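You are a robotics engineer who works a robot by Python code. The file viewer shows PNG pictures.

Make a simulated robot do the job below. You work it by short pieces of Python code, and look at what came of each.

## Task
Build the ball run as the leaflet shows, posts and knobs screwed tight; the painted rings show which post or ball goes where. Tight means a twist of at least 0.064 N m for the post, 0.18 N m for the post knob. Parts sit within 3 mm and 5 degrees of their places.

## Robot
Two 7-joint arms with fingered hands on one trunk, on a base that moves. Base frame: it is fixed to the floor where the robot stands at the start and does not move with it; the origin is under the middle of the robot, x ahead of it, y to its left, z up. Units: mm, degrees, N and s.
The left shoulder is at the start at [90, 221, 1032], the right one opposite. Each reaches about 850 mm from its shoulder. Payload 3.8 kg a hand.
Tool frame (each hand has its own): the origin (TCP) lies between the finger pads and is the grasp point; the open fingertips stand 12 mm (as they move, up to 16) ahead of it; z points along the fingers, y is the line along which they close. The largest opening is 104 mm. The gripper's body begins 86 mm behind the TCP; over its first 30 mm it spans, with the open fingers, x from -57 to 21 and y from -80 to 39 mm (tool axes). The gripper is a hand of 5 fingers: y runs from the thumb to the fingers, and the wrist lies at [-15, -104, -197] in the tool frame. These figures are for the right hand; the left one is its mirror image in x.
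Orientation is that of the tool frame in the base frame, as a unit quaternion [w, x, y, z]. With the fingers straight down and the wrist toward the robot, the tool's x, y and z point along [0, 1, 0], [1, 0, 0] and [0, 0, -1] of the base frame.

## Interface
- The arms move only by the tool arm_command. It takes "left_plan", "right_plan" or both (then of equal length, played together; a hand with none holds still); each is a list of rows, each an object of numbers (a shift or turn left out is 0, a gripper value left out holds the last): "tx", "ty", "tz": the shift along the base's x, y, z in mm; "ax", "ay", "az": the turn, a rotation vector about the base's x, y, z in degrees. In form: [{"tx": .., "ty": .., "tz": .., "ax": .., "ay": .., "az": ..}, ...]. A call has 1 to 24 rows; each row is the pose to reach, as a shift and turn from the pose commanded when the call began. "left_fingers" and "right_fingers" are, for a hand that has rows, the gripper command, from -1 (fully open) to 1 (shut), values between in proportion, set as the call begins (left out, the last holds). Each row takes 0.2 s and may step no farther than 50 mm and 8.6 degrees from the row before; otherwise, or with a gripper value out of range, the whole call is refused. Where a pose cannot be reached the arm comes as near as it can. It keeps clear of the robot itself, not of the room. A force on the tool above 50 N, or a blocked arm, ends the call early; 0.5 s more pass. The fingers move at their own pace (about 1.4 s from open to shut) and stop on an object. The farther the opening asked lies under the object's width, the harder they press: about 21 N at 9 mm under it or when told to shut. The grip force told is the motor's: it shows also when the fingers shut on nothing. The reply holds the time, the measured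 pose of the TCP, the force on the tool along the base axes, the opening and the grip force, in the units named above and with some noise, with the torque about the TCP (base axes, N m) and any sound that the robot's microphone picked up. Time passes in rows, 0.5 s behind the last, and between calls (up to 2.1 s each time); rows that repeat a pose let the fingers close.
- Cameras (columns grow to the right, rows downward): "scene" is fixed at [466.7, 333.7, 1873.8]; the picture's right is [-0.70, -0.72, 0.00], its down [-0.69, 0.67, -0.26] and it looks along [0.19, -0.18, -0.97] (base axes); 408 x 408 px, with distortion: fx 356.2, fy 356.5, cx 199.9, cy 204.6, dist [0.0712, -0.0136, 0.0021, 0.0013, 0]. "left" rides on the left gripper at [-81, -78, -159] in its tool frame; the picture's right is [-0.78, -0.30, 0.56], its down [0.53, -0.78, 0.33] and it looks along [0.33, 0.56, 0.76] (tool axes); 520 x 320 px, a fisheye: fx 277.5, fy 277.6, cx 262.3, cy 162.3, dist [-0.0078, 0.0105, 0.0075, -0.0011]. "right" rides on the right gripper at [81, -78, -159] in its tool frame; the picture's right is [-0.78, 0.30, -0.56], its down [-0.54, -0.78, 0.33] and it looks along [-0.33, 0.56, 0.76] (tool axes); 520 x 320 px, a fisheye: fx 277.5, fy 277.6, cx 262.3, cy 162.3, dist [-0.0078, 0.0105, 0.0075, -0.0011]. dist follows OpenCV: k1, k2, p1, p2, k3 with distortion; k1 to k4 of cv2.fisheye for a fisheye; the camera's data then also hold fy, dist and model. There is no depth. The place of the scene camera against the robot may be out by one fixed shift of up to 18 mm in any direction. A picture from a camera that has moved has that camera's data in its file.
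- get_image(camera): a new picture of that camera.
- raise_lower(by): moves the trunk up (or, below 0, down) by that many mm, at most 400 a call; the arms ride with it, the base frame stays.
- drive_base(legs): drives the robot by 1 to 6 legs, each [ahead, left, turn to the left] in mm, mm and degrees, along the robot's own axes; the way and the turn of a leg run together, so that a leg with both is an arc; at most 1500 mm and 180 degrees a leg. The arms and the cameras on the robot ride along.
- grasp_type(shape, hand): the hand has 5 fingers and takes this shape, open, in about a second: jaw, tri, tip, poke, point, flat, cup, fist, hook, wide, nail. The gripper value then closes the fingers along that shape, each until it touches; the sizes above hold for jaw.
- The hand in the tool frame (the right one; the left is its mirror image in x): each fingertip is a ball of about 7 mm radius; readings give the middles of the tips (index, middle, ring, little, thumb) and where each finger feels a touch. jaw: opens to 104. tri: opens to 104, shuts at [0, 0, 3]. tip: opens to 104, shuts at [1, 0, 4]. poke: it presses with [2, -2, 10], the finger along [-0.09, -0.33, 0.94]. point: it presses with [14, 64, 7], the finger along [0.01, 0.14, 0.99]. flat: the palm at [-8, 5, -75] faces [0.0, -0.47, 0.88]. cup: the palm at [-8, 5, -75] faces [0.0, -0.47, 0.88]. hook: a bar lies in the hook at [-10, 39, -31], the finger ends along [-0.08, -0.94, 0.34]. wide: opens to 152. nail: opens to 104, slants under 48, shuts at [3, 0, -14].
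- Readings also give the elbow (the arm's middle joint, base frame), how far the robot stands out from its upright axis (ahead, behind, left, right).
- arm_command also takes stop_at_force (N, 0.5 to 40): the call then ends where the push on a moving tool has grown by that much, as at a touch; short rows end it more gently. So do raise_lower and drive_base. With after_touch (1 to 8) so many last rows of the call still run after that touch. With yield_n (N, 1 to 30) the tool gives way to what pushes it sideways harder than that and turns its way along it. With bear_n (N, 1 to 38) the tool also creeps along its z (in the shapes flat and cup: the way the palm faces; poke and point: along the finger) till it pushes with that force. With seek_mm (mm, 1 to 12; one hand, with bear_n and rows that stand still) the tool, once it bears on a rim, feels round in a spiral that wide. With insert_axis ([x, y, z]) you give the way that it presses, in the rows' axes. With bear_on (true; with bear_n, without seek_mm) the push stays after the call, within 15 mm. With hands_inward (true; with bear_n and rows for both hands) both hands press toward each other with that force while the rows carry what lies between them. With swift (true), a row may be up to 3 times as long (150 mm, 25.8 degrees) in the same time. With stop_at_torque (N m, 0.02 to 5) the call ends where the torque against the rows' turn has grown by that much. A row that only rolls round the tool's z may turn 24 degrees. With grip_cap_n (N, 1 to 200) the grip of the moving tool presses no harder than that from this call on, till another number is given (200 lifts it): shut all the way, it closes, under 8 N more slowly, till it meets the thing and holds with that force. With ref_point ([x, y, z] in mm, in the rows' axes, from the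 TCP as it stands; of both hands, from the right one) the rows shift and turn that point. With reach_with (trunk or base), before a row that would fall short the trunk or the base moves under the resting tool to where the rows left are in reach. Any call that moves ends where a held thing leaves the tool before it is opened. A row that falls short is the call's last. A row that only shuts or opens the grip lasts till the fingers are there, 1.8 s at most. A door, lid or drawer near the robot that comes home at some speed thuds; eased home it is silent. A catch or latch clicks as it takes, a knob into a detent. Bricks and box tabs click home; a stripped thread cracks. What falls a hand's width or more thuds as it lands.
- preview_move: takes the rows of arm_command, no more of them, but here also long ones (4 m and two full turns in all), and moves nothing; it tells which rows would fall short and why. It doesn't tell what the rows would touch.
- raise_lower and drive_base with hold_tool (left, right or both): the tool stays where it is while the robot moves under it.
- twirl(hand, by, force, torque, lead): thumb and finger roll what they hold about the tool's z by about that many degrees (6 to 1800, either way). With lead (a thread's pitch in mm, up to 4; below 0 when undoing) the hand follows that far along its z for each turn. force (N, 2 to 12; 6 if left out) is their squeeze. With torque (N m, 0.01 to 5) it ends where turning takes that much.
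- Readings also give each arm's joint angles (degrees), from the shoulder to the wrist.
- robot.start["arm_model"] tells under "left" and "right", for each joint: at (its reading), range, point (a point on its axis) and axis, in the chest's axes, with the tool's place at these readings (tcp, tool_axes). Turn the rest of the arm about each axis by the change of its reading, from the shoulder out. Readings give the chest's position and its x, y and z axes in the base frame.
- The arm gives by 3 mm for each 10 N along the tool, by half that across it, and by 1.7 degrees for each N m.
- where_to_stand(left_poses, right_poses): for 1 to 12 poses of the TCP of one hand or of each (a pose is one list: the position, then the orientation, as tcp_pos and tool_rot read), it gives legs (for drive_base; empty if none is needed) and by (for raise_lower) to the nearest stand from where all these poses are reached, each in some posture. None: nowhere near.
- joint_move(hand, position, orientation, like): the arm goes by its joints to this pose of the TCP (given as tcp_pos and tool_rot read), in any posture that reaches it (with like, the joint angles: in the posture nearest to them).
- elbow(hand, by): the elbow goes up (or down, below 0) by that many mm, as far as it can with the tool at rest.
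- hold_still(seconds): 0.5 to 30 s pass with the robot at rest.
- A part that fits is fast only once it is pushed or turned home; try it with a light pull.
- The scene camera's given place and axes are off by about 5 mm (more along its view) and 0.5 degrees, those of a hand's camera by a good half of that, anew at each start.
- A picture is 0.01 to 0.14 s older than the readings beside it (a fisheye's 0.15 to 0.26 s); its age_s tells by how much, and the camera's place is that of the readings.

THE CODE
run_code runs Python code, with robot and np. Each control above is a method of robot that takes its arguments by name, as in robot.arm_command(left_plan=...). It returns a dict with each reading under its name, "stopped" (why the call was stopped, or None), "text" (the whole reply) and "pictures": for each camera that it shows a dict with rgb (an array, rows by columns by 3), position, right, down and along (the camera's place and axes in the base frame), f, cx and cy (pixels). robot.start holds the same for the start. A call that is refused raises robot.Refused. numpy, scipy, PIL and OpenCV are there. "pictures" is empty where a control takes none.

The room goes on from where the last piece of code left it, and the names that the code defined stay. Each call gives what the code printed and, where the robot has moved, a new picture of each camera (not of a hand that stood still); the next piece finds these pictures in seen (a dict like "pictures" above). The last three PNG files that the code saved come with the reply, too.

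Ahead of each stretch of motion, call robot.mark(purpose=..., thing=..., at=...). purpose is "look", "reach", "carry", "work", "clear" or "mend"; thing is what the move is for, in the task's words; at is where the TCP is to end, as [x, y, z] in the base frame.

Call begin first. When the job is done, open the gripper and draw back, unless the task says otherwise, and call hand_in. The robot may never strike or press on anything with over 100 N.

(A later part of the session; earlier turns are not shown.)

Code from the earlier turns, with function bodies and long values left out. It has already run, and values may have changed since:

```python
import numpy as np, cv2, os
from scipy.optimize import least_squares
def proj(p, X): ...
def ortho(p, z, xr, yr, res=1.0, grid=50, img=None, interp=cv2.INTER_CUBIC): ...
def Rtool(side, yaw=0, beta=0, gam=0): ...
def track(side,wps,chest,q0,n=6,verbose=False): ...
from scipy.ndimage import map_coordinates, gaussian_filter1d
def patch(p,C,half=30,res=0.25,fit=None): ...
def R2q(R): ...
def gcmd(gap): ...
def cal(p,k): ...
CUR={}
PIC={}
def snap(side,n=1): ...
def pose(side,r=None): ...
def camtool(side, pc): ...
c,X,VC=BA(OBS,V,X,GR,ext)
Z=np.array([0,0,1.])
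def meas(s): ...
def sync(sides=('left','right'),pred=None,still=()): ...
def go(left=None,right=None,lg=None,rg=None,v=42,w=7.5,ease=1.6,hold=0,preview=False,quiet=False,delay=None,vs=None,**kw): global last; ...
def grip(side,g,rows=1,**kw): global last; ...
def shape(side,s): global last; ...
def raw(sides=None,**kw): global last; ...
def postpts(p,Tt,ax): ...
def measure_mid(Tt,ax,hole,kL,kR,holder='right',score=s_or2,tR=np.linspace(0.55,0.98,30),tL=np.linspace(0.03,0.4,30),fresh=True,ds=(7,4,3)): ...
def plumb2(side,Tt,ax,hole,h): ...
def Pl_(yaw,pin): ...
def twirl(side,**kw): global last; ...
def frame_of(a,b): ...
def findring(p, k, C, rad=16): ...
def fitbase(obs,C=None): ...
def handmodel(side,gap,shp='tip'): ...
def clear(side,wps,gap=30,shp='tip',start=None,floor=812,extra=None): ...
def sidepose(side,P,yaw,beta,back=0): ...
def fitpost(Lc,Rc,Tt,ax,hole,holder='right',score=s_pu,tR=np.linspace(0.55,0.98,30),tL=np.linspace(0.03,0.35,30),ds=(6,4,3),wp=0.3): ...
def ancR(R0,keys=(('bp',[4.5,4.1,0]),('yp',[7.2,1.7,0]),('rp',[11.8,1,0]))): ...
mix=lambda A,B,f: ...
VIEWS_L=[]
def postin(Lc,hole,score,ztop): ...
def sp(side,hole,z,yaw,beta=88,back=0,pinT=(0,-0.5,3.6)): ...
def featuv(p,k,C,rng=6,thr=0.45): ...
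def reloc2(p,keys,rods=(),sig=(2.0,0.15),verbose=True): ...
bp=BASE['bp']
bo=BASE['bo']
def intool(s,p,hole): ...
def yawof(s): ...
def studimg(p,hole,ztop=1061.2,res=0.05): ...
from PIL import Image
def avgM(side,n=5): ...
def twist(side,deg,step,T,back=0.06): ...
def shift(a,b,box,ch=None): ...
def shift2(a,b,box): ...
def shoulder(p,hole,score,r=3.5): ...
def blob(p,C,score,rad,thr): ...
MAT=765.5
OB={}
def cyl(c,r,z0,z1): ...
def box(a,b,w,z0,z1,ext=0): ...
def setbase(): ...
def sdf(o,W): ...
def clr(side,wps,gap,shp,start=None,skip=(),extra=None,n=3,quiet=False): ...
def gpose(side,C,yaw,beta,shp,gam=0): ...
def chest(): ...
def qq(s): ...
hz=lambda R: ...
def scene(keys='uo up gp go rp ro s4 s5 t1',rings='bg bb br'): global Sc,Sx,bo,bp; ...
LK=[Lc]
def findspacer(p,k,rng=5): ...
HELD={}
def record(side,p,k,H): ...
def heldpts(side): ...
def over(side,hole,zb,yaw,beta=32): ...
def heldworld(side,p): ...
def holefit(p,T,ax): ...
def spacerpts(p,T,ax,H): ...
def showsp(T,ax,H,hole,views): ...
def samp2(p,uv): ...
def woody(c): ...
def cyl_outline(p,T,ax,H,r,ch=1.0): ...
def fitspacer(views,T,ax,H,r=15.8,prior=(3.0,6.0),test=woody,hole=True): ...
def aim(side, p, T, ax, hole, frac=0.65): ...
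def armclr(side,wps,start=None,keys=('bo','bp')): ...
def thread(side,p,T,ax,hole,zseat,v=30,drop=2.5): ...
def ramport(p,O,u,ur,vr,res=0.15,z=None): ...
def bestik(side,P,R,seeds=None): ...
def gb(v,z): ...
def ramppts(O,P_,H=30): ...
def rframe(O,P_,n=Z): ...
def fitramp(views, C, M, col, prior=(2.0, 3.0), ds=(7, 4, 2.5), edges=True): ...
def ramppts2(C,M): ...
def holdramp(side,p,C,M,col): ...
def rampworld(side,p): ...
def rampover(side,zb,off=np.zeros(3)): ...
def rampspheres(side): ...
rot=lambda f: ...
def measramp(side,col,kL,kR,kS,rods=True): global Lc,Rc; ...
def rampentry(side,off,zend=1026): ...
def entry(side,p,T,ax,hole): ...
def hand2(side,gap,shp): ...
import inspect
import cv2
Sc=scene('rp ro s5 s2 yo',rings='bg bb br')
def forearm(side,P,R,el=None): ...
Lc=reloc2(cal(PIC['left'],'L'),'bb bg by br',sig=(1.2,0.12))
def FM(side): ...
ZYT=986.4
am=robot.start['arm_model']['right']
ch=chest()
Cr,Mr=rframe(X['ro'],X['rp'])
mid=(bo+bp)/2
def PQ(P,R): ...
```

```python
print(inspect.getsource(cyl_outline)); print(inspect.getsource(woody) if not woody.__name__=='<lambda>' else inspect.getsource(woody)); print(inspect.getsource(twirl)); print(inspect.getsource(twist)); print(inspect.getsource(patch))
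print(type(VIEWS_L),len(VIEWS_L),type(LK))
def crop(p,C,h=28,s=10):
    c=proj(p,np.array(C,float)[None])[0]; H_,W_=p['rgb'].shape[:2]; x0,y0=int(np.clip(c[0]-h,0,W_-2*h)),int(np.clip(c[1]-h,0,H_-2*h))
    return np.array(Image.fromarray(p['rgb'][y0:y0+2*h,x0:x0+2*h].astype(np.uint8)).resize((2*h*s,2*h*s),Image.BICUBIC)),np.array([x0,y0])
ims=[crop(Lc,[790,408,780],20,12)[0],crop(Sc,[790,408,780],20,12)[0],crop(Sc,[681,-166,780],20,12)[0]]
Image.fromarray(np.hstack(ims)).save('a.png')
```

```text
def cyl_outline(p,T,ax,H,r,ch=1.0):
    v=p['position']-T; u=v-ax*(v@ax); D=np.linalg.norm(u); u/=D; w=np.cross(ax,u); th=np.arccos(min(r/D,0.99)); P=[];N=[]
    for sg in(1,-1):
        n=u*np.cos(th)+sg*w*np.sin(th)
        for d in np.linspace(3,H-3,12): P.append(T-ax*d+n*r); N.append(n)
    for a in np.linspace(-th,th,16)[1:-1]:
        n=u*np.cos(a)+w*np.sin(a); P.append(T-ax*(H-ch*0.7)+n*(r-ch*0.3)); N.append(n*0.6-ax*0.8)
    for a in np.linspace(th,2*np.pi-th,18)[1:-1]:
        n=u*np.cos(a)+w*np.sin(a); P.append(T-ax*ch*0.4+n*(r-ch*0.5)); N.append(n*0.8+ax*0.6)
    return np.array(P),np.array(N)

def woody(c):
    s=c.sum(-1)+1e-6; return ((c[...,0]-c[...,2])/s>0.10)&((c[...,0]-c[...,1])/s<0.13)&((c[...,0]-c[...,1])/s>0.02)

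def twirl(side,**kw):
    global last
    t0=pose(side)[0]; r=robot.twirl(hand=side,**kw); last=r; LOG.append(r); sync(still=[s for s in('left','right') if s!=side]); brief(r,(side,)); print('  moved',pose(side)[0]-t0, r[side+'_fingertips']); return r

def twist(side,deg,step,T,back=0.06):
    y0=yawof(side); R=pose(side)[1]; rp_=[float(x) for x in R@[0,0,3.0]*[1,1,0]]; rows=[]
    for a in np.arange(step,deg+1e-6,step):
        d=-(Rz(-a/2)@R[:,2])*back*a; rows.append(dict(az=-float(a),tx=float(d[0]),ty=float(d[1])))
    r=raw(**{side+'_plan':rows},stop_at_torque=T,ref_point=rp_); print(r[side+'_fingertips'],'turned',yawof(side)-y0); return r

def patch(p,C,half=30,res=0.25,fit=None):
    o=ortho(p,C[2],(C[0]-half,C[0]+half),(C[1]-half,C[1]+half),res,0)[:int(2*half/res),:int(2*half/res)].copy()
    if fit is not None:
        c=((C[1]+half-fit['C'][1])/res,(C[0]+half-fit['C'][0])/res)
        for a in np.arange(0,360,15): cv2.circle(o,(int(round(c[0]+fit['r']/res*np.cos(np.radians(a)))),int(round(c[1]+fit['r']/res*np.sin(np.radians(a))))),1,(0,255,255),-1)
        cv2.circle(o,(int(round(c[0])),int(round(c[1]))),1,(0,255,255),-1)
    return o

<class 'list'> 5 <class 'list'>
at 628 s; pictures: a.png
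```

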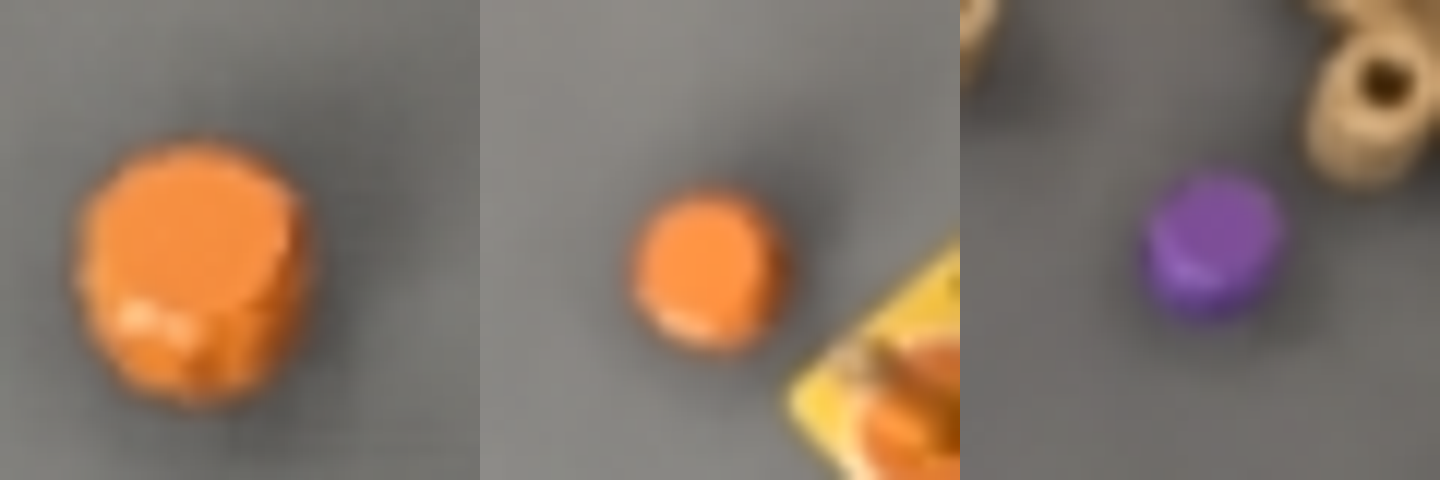

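```python
KC={'o':lambda c:(c[...,0]-c[...,2])/(c.sum(-1)+30),'p':lambda c:((c[...,0]+c[...,2])/2-c[...,1])/(c.sum(-1)+30)*2.2}
KT={'o':0.27,'p':0.22}
def knobpts(T,ax,r,H,ch=3.0,n=48):
    e1=np.cross(ax,[1,0,0]); e1/=np.linalg.norm(e1); e2=np.cross(ax,e1); a=np.arange(n)*2*np.pi/n; D=np.cos(a)[:,None]*e1+np.sin(a)[:,None]*e2
    return np.vstack([T+D*(r-ch),T-ax*ch*0.35+D*(r-ch*0.35),T-ax*ch+D*r,T-ax*(H/2)+D*r,T-ax*(H-1)+D*r,T-ax*H+D*(r-1)])
def fitknob(views,T,ax,col,r=16.5,H=26,onmat=False,size=False,prior=(4,4),ds=(5,3,2),quiet=False):
    T0,ax0=T.copy(),ax.copy(); A=np.arange(60)*2*np.pi/60; Dm=np.c_[np.cos(A),np.sin(A)]
    for d in ds:
        obs=[]
        for p in views:
            U=proj(p,knobpts(T,ax,r,H)); 
            from scipy.spatial import ConvexHull
            Hh=U[ConvexHull(U).vertices]; seg=np.roll(Hh,-1,0)-Hh; L=np.linalg.norm(seg,axis=1); s=np.r_[0,np.cumsum(L)]; tt=np.linspace(0,s[-1],61)[:-1]; i=np.searchsorted(s,tt,'right')-1
            Q=Hh[i]+seg[i]*((tt-s[i])/L[i])[:,None]; m=np.c_[seg[i,1],-seg[i,0]]/L[i,None]; m*=np.sign(((Q-Hh.mean(0))*m).sum(1))[:,None]
            dd=min(d,s[-1]/2/np.pi*0.5); ss=np.arange(-dd-1.5,dd+1.51,0.1); c=np.nan_to_num(samp2(p,Q[:,None]+m[:,None]*ss[None,:,None])); f=KC[col](c)
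            ci,co=c[:,:10].mean(1),c[:,-10:].mean(1); g=-np.gradient(gaussian_filter1d(np.einsum('nkc,nc->nk',c,(ci-co)-(ci-co).mean(1,keepdims=True)),4,axis=1),axis=1); k=g.argmax(1)
            ok=(KC[col](ci)>KT[col]*0.8)&(KC[col](co)<KC[col](ci)*0.6)&(np.abs(ss[k])<dd)
            obs.append((p,(Q+m*ss[k][:,None])[ok],m[ok]))
        e1=np.cross(ax,[1,0,0]); e1/=np.linalg.norm(e1); e2=np.cross(ax,e1)
        def unp(x):
            a=ax if onmat else ax+e1*x[3]+e2*x[4]; rr,HH=(r+x[5],H+x[6]) if size else (r,H); t=T+x[:3]
            if onmat: t=np.r_[t[:2],MAT+HH]
            return t,a/np.linalg.norm(a),rr,HH
        def res(x):
            t,a,rr,HH=unp(x); P=knobpts(t,a,rr,HH); o=[((proj(p,P)@m.T).max(0)-(E*m).sum(1))/0.4 for p,E,m in obs if len(E)]
            e=np.concatenate(o); e=np.sign(e)*np.sign(e)*0+np.where(e>0,np.sign(e)*np.sqrt(0.6*np.log1p(e*e/0.6)),np.sign(e)*np.sqrt(2*np.log1p(e*e/2)))
            return np.r_[e,(t-T0)/prior[0],np.degrees(a-ax0)/prior[1],x[2:]*1e-2]
        s=least_squares(res,np.zeros(7),x_scale=[1,1,1,.02,.02,1,1]); T,ax,r,H=unp(s.x)
    if not quiet: print('knob top',T,'tilt',np.degrees(ax[:2]),'bottom',T-ax*H,'r',round(r,2),'H',round(H,2),[len(o[1]) for o in obs],'rms',np.sqrt((s.fun**2).mean()).round(2))
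    return T,ax,r,H
def showknob(views,T,ax,r,H,extra=None,name='a.png',h=34,s=7):
    ims=[]
    for p in views:
        im,o=crop(p,T-ax*H/2,h,s); P=knobpts(T,ax,r,H,n=24)
        if extra is not None: P=np.vstack([P,extra(p)])
        for u in (proj(p,P)-o+0.5)*s: cv2.circle(im,(int(u[0]),int(u[1])),1,(0,255,255),-1)
        ims.append(im)
    Image.fromarray(np.hstack(ims)).save(name)
def vis(p,C,m=25):
    u=proj(p,np.array(C,float)[None])[0]; return m<u[0]<p['rgb'].shape[1]-m and m<u[1]<p['rgb'].shape[0]-m and (np.array(C)-p['position'])@p['along']>0
VV=[v for v in VIEWS_L+LK if isinstance(v,dict) and vis(v,[790,408,780])]; print(len(VV),[v['position'].round() for v in VV])
To,_,rk,Hk=fitknob(VV+[Lc,Sc],np.array([790,408,792.]),Z.astype(float),'o',onmat=True,size=True)
showknob((VV+[Lc,Sc])[:4],To,Z,rk,Hk,h=28,s=6)
Tp,_,_,_=fitknob([Sc],np.array([681,-166,MAT+Hk]),Z.astype(float),'p',r=rk,H=Hk,onmat=True)
```

```text
6 [array([ 575.,   42., 1241.]), array([ 774.,  476., 1011.]), array([ 675.,  490., 1010.]), array([ 774.,  476., 1011.]), array([775., 479., 976.]), array([ 610.,  415., 1004.])]
knob top [791.68 414.93 788.46] tilt [0. 0.] bottom [791.68 414.93 765.5 ] r 17.53 H 22.96 [23, 60, 48, 60, 60, 4, 59, 60] rms 0.76
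knob top [ 682.24 -166.66  788.46] tilt [0. 0.] bottom [ 682.24 -166.66  765.5 ] r 17.53 H 22.96 [60] rms 0.57
at 628 s; pictures: a.png
```

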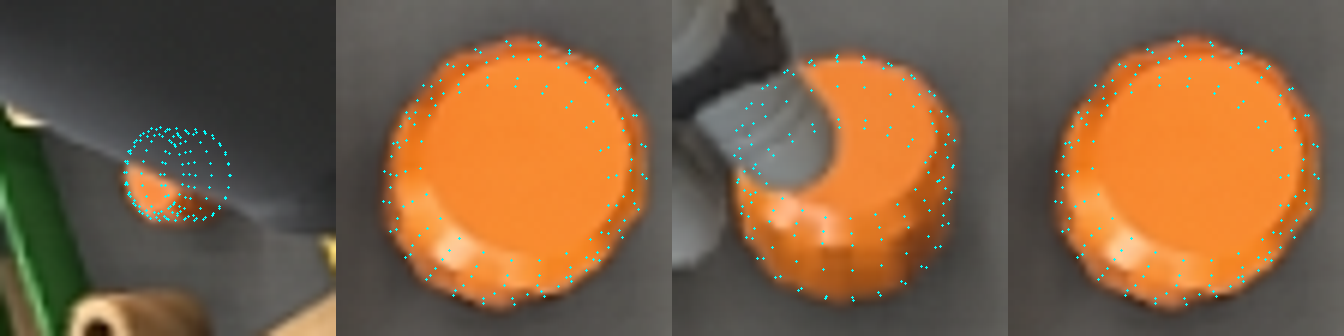

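```python
X['ko']=To.copy(); X['kp']=Tp.copy(); RK,HK=17.5,23.3
OB['ko']=cyl(To,18,765.5,789); OB['kp']=cyl(Tp,18,765.5,789)
CUR['right']=meas('right'); PR,RR=pose('right'); PL,RL=pose('left')
Pg,Rg=gpose('right',X['s4']-[0,0,11],-40,32,'tri')
wR=[(PR+[0,5,45],RR),(np.array([715,205,1085.]),mix(RR,Rg,.1)),(np.array([775,50,1050.]),mix(RR,Rg,.45)),(np.array([785,-110,905.]),Rg),(Pg+[0,0,38],Rg)]
clr('right',wR,66,'tri',n=5); armclr('right',wR)
clr('right',[(Pg,Rg)],46,'tri',start=wR[-1],skip=('s4',),n=4)
for yaw in (-75,-90,-105):
    Pk,Rk=gpose('left',To-[0,0,11],yaw,0,'tip')
    wL=[(np.array([750,490,980.]),mix(RL,Rk,.6)),(Pk+[-3,12,90],Rk),(Pk+[0,0,35],Rk)]
    print(yaw); clr('left',wL,70,'tip',n=3); armclr('left',wL); clr('left',[(Pk,Rk)],50,'tip',start=wL[-1],skip=('ko',),n=4); armclr('left',wL+[(Pk,Rk)])
```

```text
right yellow 7 @0.00 [-26, 8, -34] | red 23 @1.00 [-9, 40, 4] | s4 26 @1.00 [-9, 40, 4] | bp 27 @0.38 [0, -47, -11] | green 45 @0.00 [-9, 40, 4]
right forearm 101 bp 0.0 joint margin 34 ik err 0.0
right red 0 @1.00 [8, 49, -9] | mat 8 @1.00 [-9, 30, 4] | rimR 19 @1.00 [-45, 26, -45] | kp 40 @1.00 [3, -42, -40]
-75
left ko 26 @1.00 [0, -42, 3] | yellow 28 @1.00 [-81, -78, -159] | sp2 37 @1.00 [-81, -78, -159]
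left forearm 84 yellow 1.0 joint margin 38 ik err 0.0
left mat 4 @1.00 [0, 32, 4] | yellow 28 @0.00 [-81, -78, -159] | green 31 @1.00 [-81, -78, -159] | sp2 34 @0.56 [-81, -78, -159]
left forearm 78 yellow 1.0 joint margin 38 ik err 0.0
-90
left ko 26 @1.00 [0, -42, 3] | mat 39 @1.00 [0, 42, 4] | rail2 50 @1.00 [0, 56, -9]
left forearm 59 yellow 1.0 joint margin 9 ik err 0.9
left mat 4 @1.00 [0, 32, 4] | rail2 45 @1.00 [0, 51, -22] | yellow 53 @0.00 [-81, -78, -159] | green 55 @1.00 [-81, -78, -159]
left forearm 57 yellow 0.99 joint margin 13 ik err 8.9
-105
left ko 26 @1.00 [0, -42, 3] | mat 39 @1.00 [0, 42, 4] | rail2 51 @1.00 [0, 56, -9]
left forearm 42 bo 1.0 joint margin 0 ik err 28.2
left mat 4 @1.00 [0, 32, 4] | rail2 47 @1.00 [0, 51, -22] | base 57 @1.00 [-5, 44, -26] | blue 62 @0.56 [-10, 35, -65]
left forearm 33 yellow 1.0 joint margin 0 ik err 34.2
at 628 s; pictures: none, as the robot has not moved
```

```python
Pg,Rg=gpose('right',X['s4']-[0,0,11],-58,30,'tri')
wR=[(PR+[0,5,45],RR),(np.array([715,205,1085.]),mix(RR,Rg,.1)),(np.array([770,50,1050.]),mix(RR,Rg,.45)),(np.array([780,-110,905.]),Rg),(Pg+[0,0,38],Rg)]
c1=clr('right',wR,66,'tri',n=5); a1=armclr('right',wR)
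c2=clr('right',[(Pg,Rg)],46,'tri',start=wR[-1],skip=('s4',),n=4)
Pk,Rk=gpose('left',To-[0,0,10],-75,0,'tip')
wL=[(np.array([750,490,980.]),mix(RL,Rk,.6)),(Pk+[-3,12,90],Rk),(Pk+[0,0,35],Rk)]
if all(d>12 or k=='yellow' for d,k,_,_ in c1) and c2[0][0]>6 and a1>10:
    robot.mark(purpose='clear',thing='yellow ramp',at=wR[0][0].round().tolist())
    grip('right',gcmd(66),rows=1,grip_cap_n=8)
    robot.mark(purpose='reach',thing='orange knob',at=Pk.round().tolist())
    shape('left','tip')
    robot.mark(purpose='reach',thing='short spacer',at=Pg.round().tolist())
    r=go(left=wL,right=wR,lg=gcmd(52),vs={'left':(35,7),'right':(42,7.5)},hold=2)
    snap('left',3); snap('right',3); scene('rp ro s5',rings='bg bb br')
    Rc=cal(PIC['right'],'R'); f=findspacer(Rc,'s4'); Lc=cal(PIC['left'],'L')
    Tk,_,_,_=fitknob([Lc],To,Z.astype(float),'o',r=RK,H=HK,onmat=True); showknob([Lc],Tk,Z,RK,HK,h=45,s=8)
    fitramp([Sc],*rframe(np.r_[bo[:2],ZYT],np.r_[bp[:2],ZYT]),'yellow',prior=(2,1))
```

```text
right yellow 7 @0.00 [-26, 8, -34] | s4 26 @1.00 [-9, 40, 4] | bp 26 @0.39 [0, -47, -11] | red 29 @1.00 [8, 40, 4] | green 45 @0.00 [-9, 40, 4]
right forearm 101 bp 0.0 joint margin 33 ik err 0.0
right mat 8 @1.00 [-9, 30, 4] | red 10 @1.00 [8, 49, -9] | rimR 28 @1.00 [-45, 26, -45] | s5 35 @1.00 [-35, 15, -80]
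stopped: None | clock 629.7
  right [669.2, 242.0, 980.0] [-0.124, 0.703, 0.685, 0.143] F [-0.5, 0.5, 0.2] M [0.01, 0.01, 0.02] gap 65.3 grip 0.0 
     q [94.3, 29.6, -74.1, 109.4, 53.6, -78.5, 87.1] elbow [472.9, -138.3, 1076.8]
   > left_mean force: [-0.1, 0.0, -0.13]
   > right_mean force: [0.21, 0.1, -0.29]
   > right joints allow a turn about the tool's z of: [110.0, -220.0]
   tips [[8.0, 40.4, 3.6], [-8.6, 39.8, 4.2], [-24.7, -7.1, -56.5], [-35.2, -7.9, -61.8], [0.1, -40.6, 3.1]]
shape left tip None [[-0.4, 57.2, 2.8], [9.4, -2.5, -44.5], [24.7, -7.2, -54.8], [36.1, -8.5, -61.9], [-0.3, -58.4, 2.5]]
stopped: None | clock 636.1
  left [792.6, 415.1, 817.7] [0.0, 0.991, 0.132, -0.001] F [-0.3, 0.0, 0.7] M [0.01, 0.01, -0.02] gap 51.9 grip 0.0 
     q [92.6, 33.3, -91.3, 44.1, 125.7, -67.5, -74.3] elbow [461.6, 559.6, 1060.8]
  right [780.5, -158.0, 826.3] [-0.071, 0.929, 0.267, 0.248] F [-1.2, -1.4, 1.0] M [-0.02, 0.04, -0.01] gap 65.3 grip 0.1 
     q [72.9, 64.0, -73.1, 97.1, 33.4, -61.9, 114.2] elbow [344.4, -268.5, 1036.7]
   > left_mean force: [0.04, 0.02, 0.04]
   > right_mean force: [0.2, -0.08, 0.1]
   > left joints allow a turn about the tool's z of: [10.0, -180.0]
   > right joints allow a turn about the tool's z of: [130.0, -60.0]
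  at left [791.81 414.8  817.29] err [-0.08  0.64  0.42] [-0.01  0.05  0.1 ]
  at right [ 780.59 -158.46  826.27] err [ 0.15  0.73 -0.16] [-0.05  0.08  0.02]
   bg [-0.31 -0.64] 0.13 48
   bb [-0.33 -0.71] 0.11 48
   br [-0.58 -0.65] 0.23 48
base moved [-0.42 -0.58  0.06] rms 0.02 bo [673.24 387.18 787.24] bp [663.99 107.38 787.26] yaw -1.89
s4 seen off by (array([-1. , -0.3,  0. ]), np.float64(7.7), np.float64(0.2), 48)
knob top [791.03 416.5  788.8 ] tilt [0. 0.] bottom [791.03 416.5  765.5 ] r 17.5 H 23.3 [60] rms 0.67
ramp O [673.17 387.15 987.81] P [665.26 107.26 987.64] pitch 0.03 roll 0.11 [('r', 'r', 140, 25), ('r', 'r', -140, 35)] rms 0.48
at 636 s; pictures: scene, right, left, a.png
```

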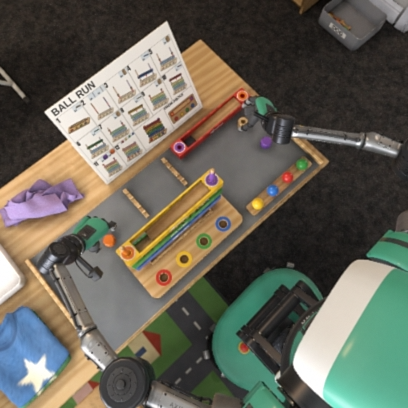

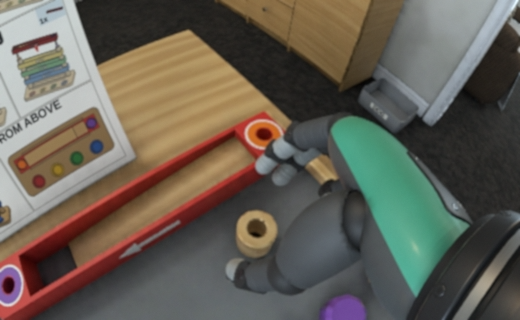

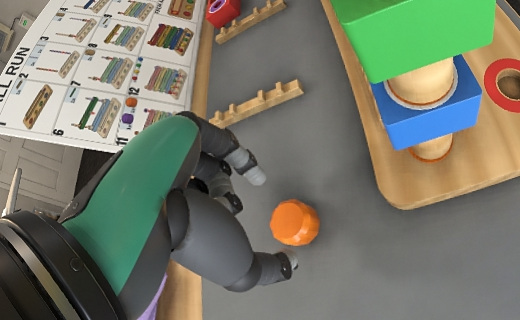

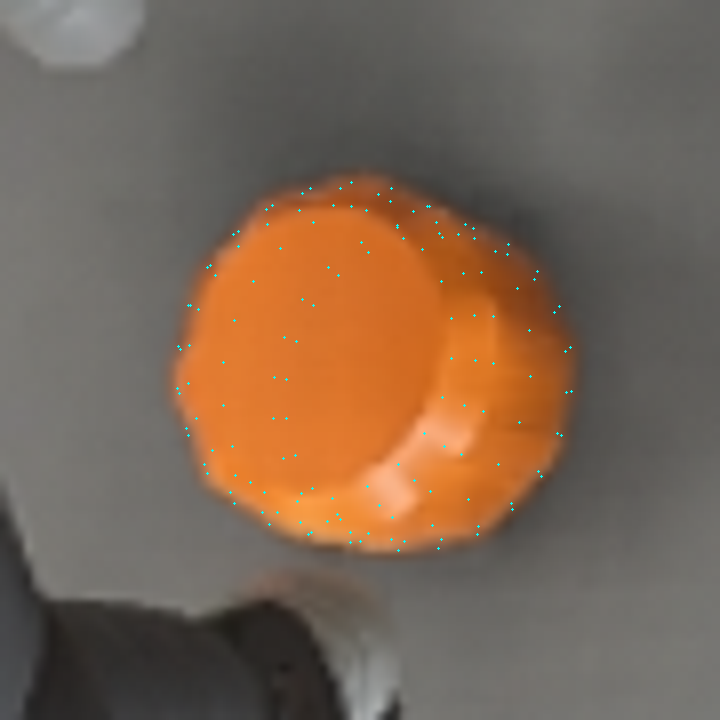

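```python
offR=camtool('right',Rc)[0]-pose('right')[0]; offL=camtool('left',Lc)[0]-pose('left')[0]; print(offR,offL)
X['s4']=f['C'].copy(); Pg,Rg=gpose('right',X['s4']-[0,0,11],-58,30,'tri'); Pg=Pg-offR*[1,1,0]
Pk,Rk=gpose('left',Tk-[0,0,11],-75,0,'tip'); Pk=Pk-offL*[1,1,0]
robot.mark(purpose='reach',thing='short spacer',at=Pg.round().tolist())
r=go(left=[(Pk,Rk)],right=[(Pg+[0,0,25],Rg),(Pg,Rg)],rg=gcmd(45),v=12,hold=1)
r=raw(left_plan=[dict(tx=0)],right_plan=[dict(tx=0)],left_fingers=1.0,right_fingers=1.0)
print(r.get('left_touch'),r.get('right_touch'))
snap('left',3); snap('right',3); Rc=cal(PIC['right'],'R'); Lc=cal(PIC['left'],'L')
record('right',Rc,'s4',32)
Tk2,axk,_,_=fitknob([Lc],Tk,Z.astype(float),'o',r=RK,H=HK,onmat=True); showknob([Lc],Tk2,Z,RK,HK,h=45,s=8)
t,R=camtool('left',Lc); HELD['left']=dict(k='ko',top=R.T@(Tk2-t),ax=R.T@Z,H=HK); print(HELD['left']); OB.pop('ko',None)
```

```text
[ 0.23  0.54 -0.2 ] [-0.68  0.99  0.5 ]
stopped: None | clock 637.7
  left [789.6, 415.0, 780.8] [0.0, 0.991, 0.132, -0.001] F [-0.5, 0.0, 0.1] M [0.03, -0.03, 0.02] gap 51.9 grip 0.1 
     q [88.7, 31.2, -90.0, 40.3, 125.5, -66.0, -77.8] elbow [460.7, 549.3, 1044.1]
  right [780.2, -161.7, 787.8] [-0.071, 0.929, 0.266, 0.249] F [-0.2, -0.4, -0.3] M [0.0, -0.02, 0.0] gap 45.5 grip 0.0 
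     q [71.1, 62.9, -76.2, 94.3, 30.1, -57.7, 117.8] elbow [344.2, -271.3, 1025.5]
   > left joints allow a turn about the tool's z of: [10.0, -40.0]
   > right joints allow a turn about the tool's z of: [120.0, -160.0]
  at left [790.76 415.23 781.31] err [-1.16  0.49  0.11] [-0.01  0.07  0.06]
  at right [ 779.39 -160.72  788.19] err [ 0.23 -0.65 -0.24] [-0.01  0.01  0.01]
stopped: None | clock 639.5
  left [789.7, 414.5, 780.7] [0.0, 0.991, 0.132, -0.001] F [0.6, -0.6, 0.2] M [0.0, 0.05, 0.02] gap 31.5 grip 8.5 
     q [88.7, 31.2, -90.0, 40.3, 125.5, -66.0, -77.7] elbow [460.7, 549.3, 1044.1]
  right [780.2, -161.6, 788.0] [-0.071, 0.929, 0.266, 0.249] F [-0.2, 0.0, 0.0] M [0.02, -0.03, -0.02] gap 24.8 grip 7.8 
     q [71.1, 62.9, -76.2, 94.3, 30.1, -57.7, 117.8] elbow [344.2, -271.3, 1025.5]
   > left_mean force: [0.14, 0.14, 0.09]
   > left_touch: [[-0.1, 16.6, 4.3], -, -, -, [0.3, -18.8, 3.3]]
   > right_mean force: [0.14, 0.1, 0.08]
   > right_touch: [[7.1, 14.5, 2.9], [-6.9, 14.0, 4.9], -, -, [0.3, -15.9, 2.8]]
   > left joints allow a turn about the tool's z of: [10.0, -40.0]
   > right joints allow a turn about the tool's z of: [120.0, -160.0]
  at left [789.56 415.34 781.38]
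  at right [ 779.58 -161.26  788.16]
[[-0.1, 16.6, 4.3], None, None, None, [0.3, -18.8, 3.3]] [[7.1, 14.5, 2.9], [-6.9, 14.0, 4.9], None, None, [0.3, -15.9, 2.8]]
right s4 top in tool [ 5.11 -0.41 -6.54] moved [-1.06 -1.19  0.  ] 7.66 0.2
knob top [790.09 417.41 788.8 ] tilt [0. 0.] bottom [790.09 417.41 765.5 ] r 17.5 H 23.3 [53] rms 0.73
{'k': 'ko', 'top': array([ 0.96, -1.3 , -6.97]), 'ax': array([-0., -0., -1.]), 'H': 23.3}
at 640 s; pictures: scene, right, left, a.png
```

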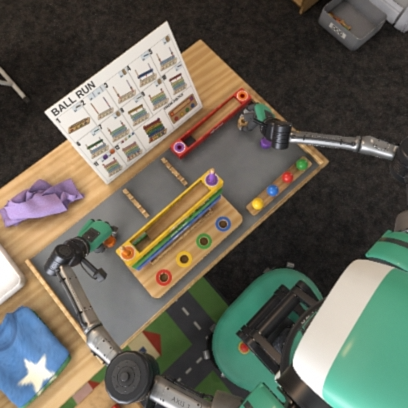

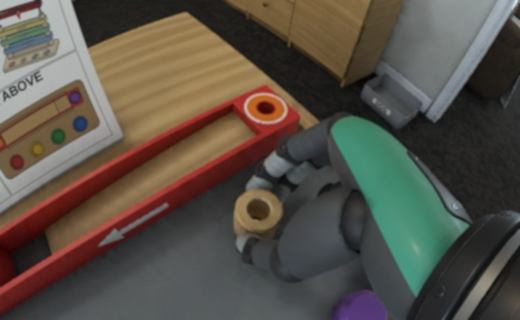

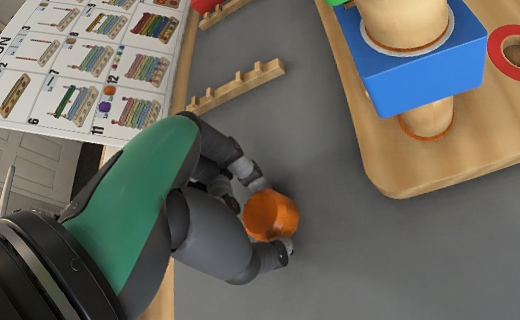

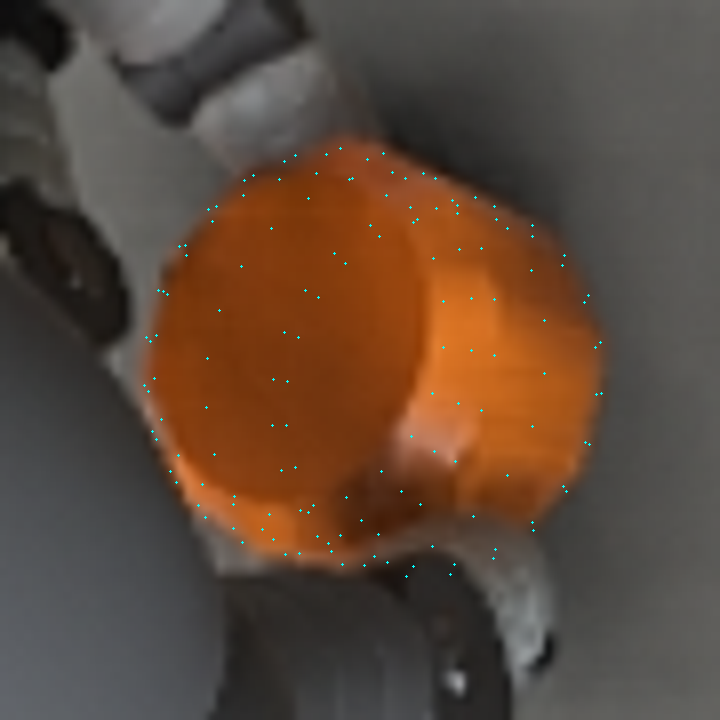

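```python
PL,RL=pose('left'); PR,RR=pose('right')
Po,Ro=over('right',bp,1070,-15,30)
wR=[(PR+[-4,4,48],RR),(np.array([735,-90,980.]),mix(RR,Ro,.5)),(np.array([680,30,1095.]),Ro),(Po+[1,-22,5],Ro),(Po,Ro)]
c1=clr('right',wR,30,'tri',extra=heldpts('right'),n=5); a1=armclr('right',wR)
Rw=Rtool('left',-10,0); wL=[(PL+[0,6,50],RL),(np.array([750,510,970.]),mix(RL,Rw,.4)),(np.array([680,535,1095.]),Rw)]
c2=clr('left',wL,36,'tip',extra=heldpts('left'),n=4); a2=armclr('left',wL)
if all(d>9 or k in('mat','bp') for d,k,_,_ in c1) and all(d>12 or k=='mat' for d,k,_,_ in c2) and min(a1,a2)>10:
    robot.mark(purpose='carry',thing='short spacer',at=Po.round().tolist())
    r=go(left=wL,right=wR,vs={'left':(35,7),'right':(42,7.5)},hold=2)
    snap('left',3); snap('right',3); scene('rp ro s5',rings='bg bb br')
    X['Lo']=np.r_[bo[:2],ZYT]; X['Lp']=np.r_[bp[:2],ZYT]
    Rc=reloc2(cal(PIC['right'],'R'),'bb bg by br Lo Lp rp',sig=(1.2,0.12))
    T,ax=fitspacer([Rc],*heldworld('right',Rc),32,prior=(1.5,4)); showsp(T,ax,32,bp,[Rc]); print('bottom - post',(T-ax*32-bp)[:2])
    hL=holefit(Rc,T,ax); hS=holefit(Sc,T,ax); print(hL and hL['C'],hS and hS['C'])
```

```text
right mat -4 @0.00 [-4, 0, 9] | bp 6 @1.00 [-4, 0, 9] | red 15 @0.00 [8, 41, -9] | rimR 26 @0.00 [-45, 26, -45] | s5 34 @0.00 [-35, 15, -80]
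right forearm 114 ball_r 0.0 joint margin 26 ik err 0.0
left mat -8 @0.00 [1, -1, 7] | yellow 31 @0.02 [-81, -78, -159] | green 32 @0.00 [-81, -78, -159] | sp2 35 @0.00 [-81, -78, -159]
left forearm 80 yellow 0.0 joint margin 32 ik err 0.0
stopped: None | clock 643.1
  left [682.2, 534.6, 1093.3] [-0.001, 0.768, 0.641, 0.002] F [-0.7, 0.4, -0.8] M [-0.03, 0.01, 0.02] gap 33.2 grip 3.0 
     q [134.0, 72.0, -98.1, 97.6, 93.4, -75.9, 16.1] elbow [304.7, 692.7, 1157.9]
  right [662.8, 105.7, 1093.1] [-0.157, 0.767, 0.587, 0.206] F [1.3, 0.3, -0.8] M [0.0, -0.02, 0.0] gap 24.8 grip 8.9 
     q [102.6, 51.7, -63.4, 117.9, 69.8, -82.7, 89.6] elbow [408.7, -233.1, 1117.1]
   > left_mean force: [-0.21, 0.36, -0.15]
   > left_touch: [[1.2, 17.5, 4.5], -, -, -, [0.5, -19.9, 3.1]]
   > right_mean force: [-0.1, -0.18, -0.11]
   > right_touch: [[7.1, 14.3, 2.7], [-7.4, 13.7, 5.6], -, -, [0.4, -16.4, 3.2]]
   > left joints allow a turn about the tool's z of: [100.0, -130.0]
   > right joints allow a turn about the tool's z of: [130.0, -230.0]
  at left [ 681.34  535.05 1093.96] err [ 1.34  0.05 -1.04] [ 0.13 -0.06 -0.2 ]
  at right [ 663.89  105.96 1093.73] err [-0.2  -0.19 -0.05] [ 0.04 -0.1  -0.09]
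   bg [0.22 0.31] 0.12 48
   bb [0.06 0.17] 0.1 48
   br [0.2 0.2] 0.19 48
base moved [ 0.16  0.19 -0.03] rms 0.03 bo [673.47 387.37 787.24] bp [664.09 107.57 787.26] yaw -1.92
reloc2 ['by', 'br', 'Lo', 'Lp'] [] x [-1.04  0.03  0.87 -0.2   0.14  0.1 ] rms 1.22 px [0.74 0.03 0.44 0.21]
top [ 664.51  107.7  1102.03] tilt [ 2.73 -1.44] bottom [ 662.98  108.5  1070.07] r 15.93 [(40, True)] rms 0.85
bottom - post [-1.11  0.93]
[ 664.13  107.65 1102.04] [ 665.74  107.27 1101.96]
at 643 s; pictures: scene, right, left, a.png
```

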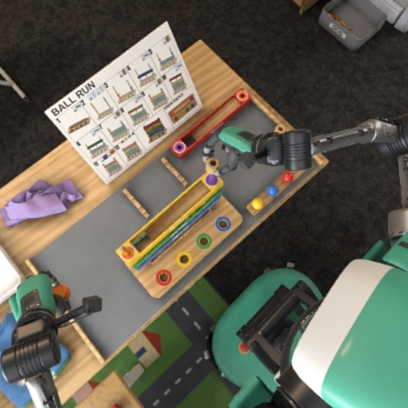

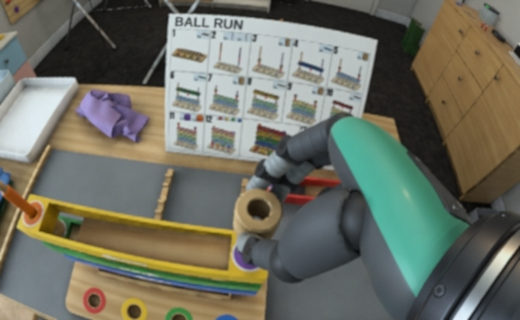

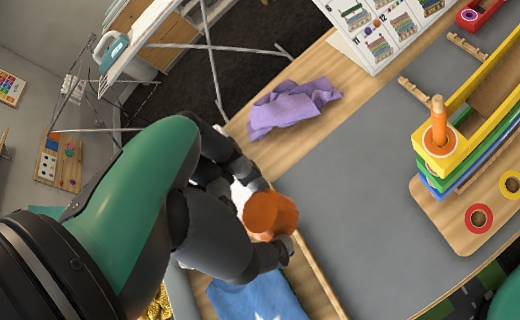

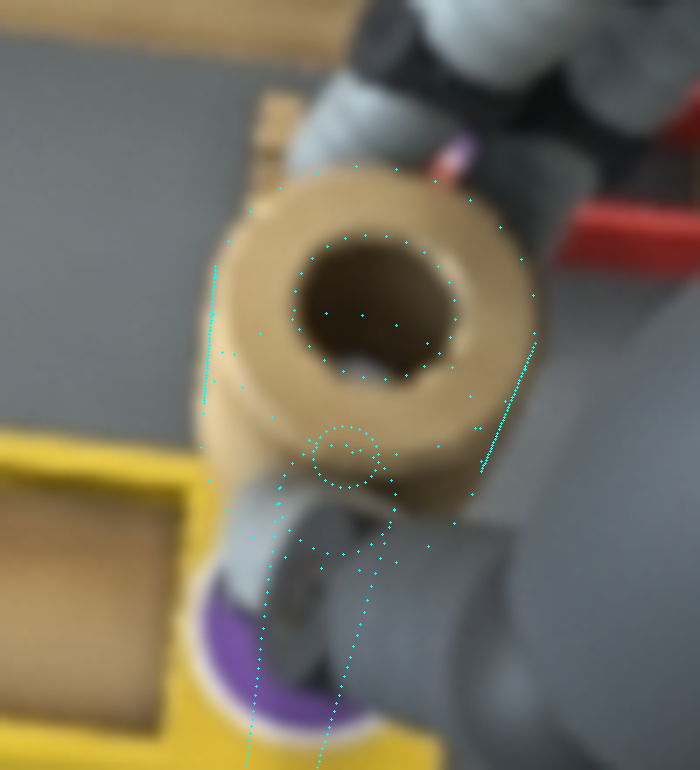

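```python
Lc=cal(PIC['left'],'L'); Tq,aq,_,_=fitknob([Lc],*heldworld('left',Lc),'o',r=RK,H=HK,prior=(2,5)); t,R=camtool('left',Lc); print(R.T@(Tq-t),R.T@aq)
robot.mark(purpose='carry',thing='short spacer',at=[664,106,1012])
at=entry('right',Rc,T+[0.5,-0.1,0],ax,bp+[0.4,0,0])
if at is not None:
    r=go(right=[at(1010,18),at(ZYT+2.5,15)],v=16,hold=1); print(r.get('right_touch'),r.get('left_touch'),r['left_grip_force'])
Pd,Rd=pose('right'); OB['sp1']=cyl(bp,16,787,ZYT+32.5)
for yaw in (0,10,20):
    Pg,Rg=gpose('right',X['s5']-[0,0,11],yaw,26,'tri')
    wR=[(Pd-42*hz(Rd)+[0,0,10],Rd),(np.array([660,-80,975.]),mix(Rd,Rg,.5)),(Pg+[0,12,90],Rg),(Pg+[0,0,38],Rg)]
    c1=clr('right',wR,46,'tri',n=4); a1=armclr('right',wR); c2=clr('right',[(Pg,Rg)],46,'tri',start=wR[-1],skip=('s5',),n=4)
```

```text
knob top [ 680.15  536.15 1100.06] tilt [-6.77 -1.87] bottom [ 682.9   536.91 1076.93] r 17.5 H 23.3 [50] rms 0.81
[ 0.35 -2.28 -6.88] [-0.05 -0.11 -0.99]
stopped: None | clock 645.8
  right [662.6, 105.4, 1058.8] [-0.142, 0.765, 0.59, 0.215] F [-0.7, 0.1, -0.1] M [0.0, 0.04, -0.01] gap 24.7 grip 7.8 
     q [98.2, 54.3, -65.1, 122.4, 64.0, -79.2, 91.4] elbow [401.5, -241.3, 1101.4]
   > left_touch: [[1.0, 16.9, 3.9], -, -, -, [0.5, -19.1, 3.2]]
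   > right_touch: [[6.9, 13.8, 2.8], [-6.8, 14.9, 4.9], -, -, [0.4, -16.0, 3.6]]
   > right joints allow a turn about the tool's z of: [100.0, -230.0]
  at right [ 663.46  105.29 1057.14] err [-0.58 -0.29  0.44] [ 0.14  0.03 -0.08]
stopped: None | clock 647.1
  right [665.3, 106.5, 1012.9] [-0.142, 0.765, 0.591, 0.215] F [-0.9, -0.5, 0.4] M [-0.03, 0.0, 0.02] gap 24.8 grip 8.1 
     q [92.8, 55.8, -67.5, 124.7, 58.0, -75.2, 93.3] elbow [393.8, -244.7, 1079.4]
   > left_touch: [[0.3, 16.6, 3.9], -, -, -, [0.9, -19.0, 3.5]]
   > right_touch: [[6.9, 12.4, 3.1], [-6.9, 12.9, 4.0], -, -, [-1.0, -16.8, 2.8]]
   > right joints allow a turn about the tool's z of: [100.0, -230.0]
  at right [ 664.39  105.74 1012.92] err [0.49 0.09 0.32] [ 0.14  0.03 -0.03]
[[6.9, 12.4, 3.1], [-6.9, 12.9, 4.0], None, None, [-1.0, -16.8, 2.8]] [[0.3, 16.6, 3.9], None, None, None, [0.9, -19.0, 3.5]] 3.6
right sp1 6 @0.00 [0, -30, 3] | yellow 13 @0.00 [-9, 30, 4] | bp 15 @0.00 [0, -30, 3] | s5 20 @1.00 [-9, 30, 4]
right forearm 148 bp 0.0 joint margin 16 ik err 0.0
right rimR 0 @1.00 [-9, 49, -9] | mat 8 @1.00 [-9, 30, 4] | kp 32 @1.00 [8, 30, 4] | rack 73 @1.00 [0, -37, -11]
right sp1 6 @0.00 [0, -30, 3] | yellow 13 @0.00 [-9, 30, 4] | bp 15 @0.00 [0, -30, 3] | s5 20 @1.00 [-9, 30, 4]
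right forearm 148 bp 0.0 joint margin 16 ik err 0.0
right rimR 3 @1.00 [0, -30, 3] | mat 8 @1.00 [-9, 30, 4] | kp 27 @1.00 [8, 30, 4] | rack 76 @1.00 [0, -37, -11]
right sp1 6 @0.00 [0, -30, 3] | yellow 13 @0.00 [-9, 30, 4] | bp 15 @0.00 [0, -30, 3] | s5 20 @1.00 [-9, 30, 4]
right forearm 148 bp 0.0 joint margin 16 ik err 0.0
right rimR -2 @1.00 [0, -30, 3] | mat 8 @1.00 [-9, 30, 4] | kp 22 @1.00 [8, 30, 4] | rack 80 @1.00 [0, -37, -11]
at 647 s; pictures: scene, right
```

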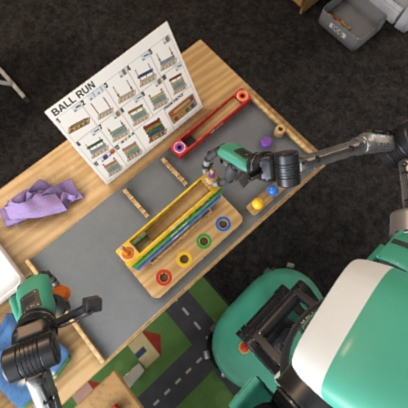

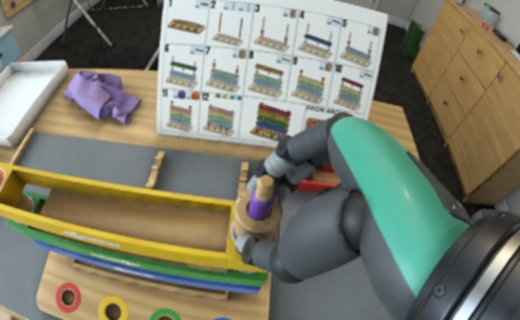

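```python
Pg,Rg=gpose('right',X['s5']-[0,0,10],3,26,'tri')
wR=[(Pd-42*hz(Rd)+[0,0,10],Rd),(np.array([660,-80,975.]),mix(Rd,Rg,.5)),(Pg+[0,12,90],Rg),(Pg+[0,0,38],Rg)]
robot.mark(purpose='clear',thing='short spacer',at=wR[0][0].round().tolist())
grip('right',gcmd(46),rows=1)
robot.mark(purpose='reach',thing='short spacer',at=Pg.round().tolist())
r=go(right=wR,hold=2)
snap('right',3); Rc=cal(PIC['right'],'R'); f=findspacer(Rc,'s5')
Tq,_,_,_=fitknob([Rc],X['kp'],Z.astype(float),'p',r=RK,H=HK,onmat=True)
im=np.array(Image.fromarray(Rc['rgb']).resize((1300,800),Image.BICUBIC))
xs=np.linspace(600,860,40)
for y,z,col in((-244,786,(0,255,255)),(-258,786,(255,255,0)),(-244,765.5,(255,0,255))):
    for u in (proj(Rc,np.c_[xs,xs*0+y,xs*0+z])+0.5)*2.5: cv2.circle(im,(int(u[0]),int(u[1])),1,col,-1)
Image.fromarray(im).save('a.png')
scene('rp ro',rings=None); im=ortho(Sc,783,(560,900),(-300,-120),0.4,0); Image.fromarray(im).save('b.png')
```

```text
stopped: None | clock 648.8
  right [665.6, 106.7, 1013.1] [-0.142, 0.765, 0.59, 0.215] F [0.4, 0.1, -0.2] M [0.01, -0.01, -0.02] gap 45.1 grip 0.1 
     q [92.8, 55.8, -67.5, 124.7, 58.0, -75.2, 93.3] elbow [393.8, -244.7, 1079.4]
   > left_mean force: [-0.34, -0.15, -0.17]
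   > left_touch: [[1.1, 16.7, 3.9], -, -, -, [1.2, -19.5, 3.6]]
   > right_mean force: [-0.2, -0.27, -0.18]
   > right joints allow a turn about the tool's z of: [100.0, -230.0]
   tips [[8.8, 30.1, 4.0], [-8.9, 30.5, 4.3], [-25.3, -7.1, -55.9], [-36.3, -8.2, -62.2], [-0.4, -30.0, 2.4]]
stopped: None | clock 651.7
  right [677.1, -226.1, 826.1] [-0.162, 0.669, 0.709, 0.153] F [0.3, -0.1, -0.1] M [-0.03, 0.01, 0.0] gap 45.2 grip 0.0 
     q [68.2, 83.1, -70.0, 85.5, 118.9, -42.4, -9.6] elbow [264.8, -306.3, 1074.6]
   > left_mean force: [-0.14, 0.18, -0.2]
   > left_touch: [[1.0, 16.3, 3.5], -, -, -, [1.3, -18.6, 3.0]]
   > right_mean force: [-0.52, -0.28, -0.33]
   > right joints allow a turn about the tool's z of: [150.0, -70.0]
  at right [ 678.25 -226.71  827.42] err [ 0.14  0.75 -0.12] [-0.11 -0.02  0.16]
s5 seen off by (array([-0.5,  1.1,  0. ]), np.float64(7.5), np.float64(0.1), 48)
knob top [ 681.52 -165.55  788.8 ] tilt [0. 0.] bottom [ 681.52 -165.55  765.5 ] r 17.5 H 23.3 [60] rms 0.72
at 652 s; pictures: scene, right, a.png, b.png
```

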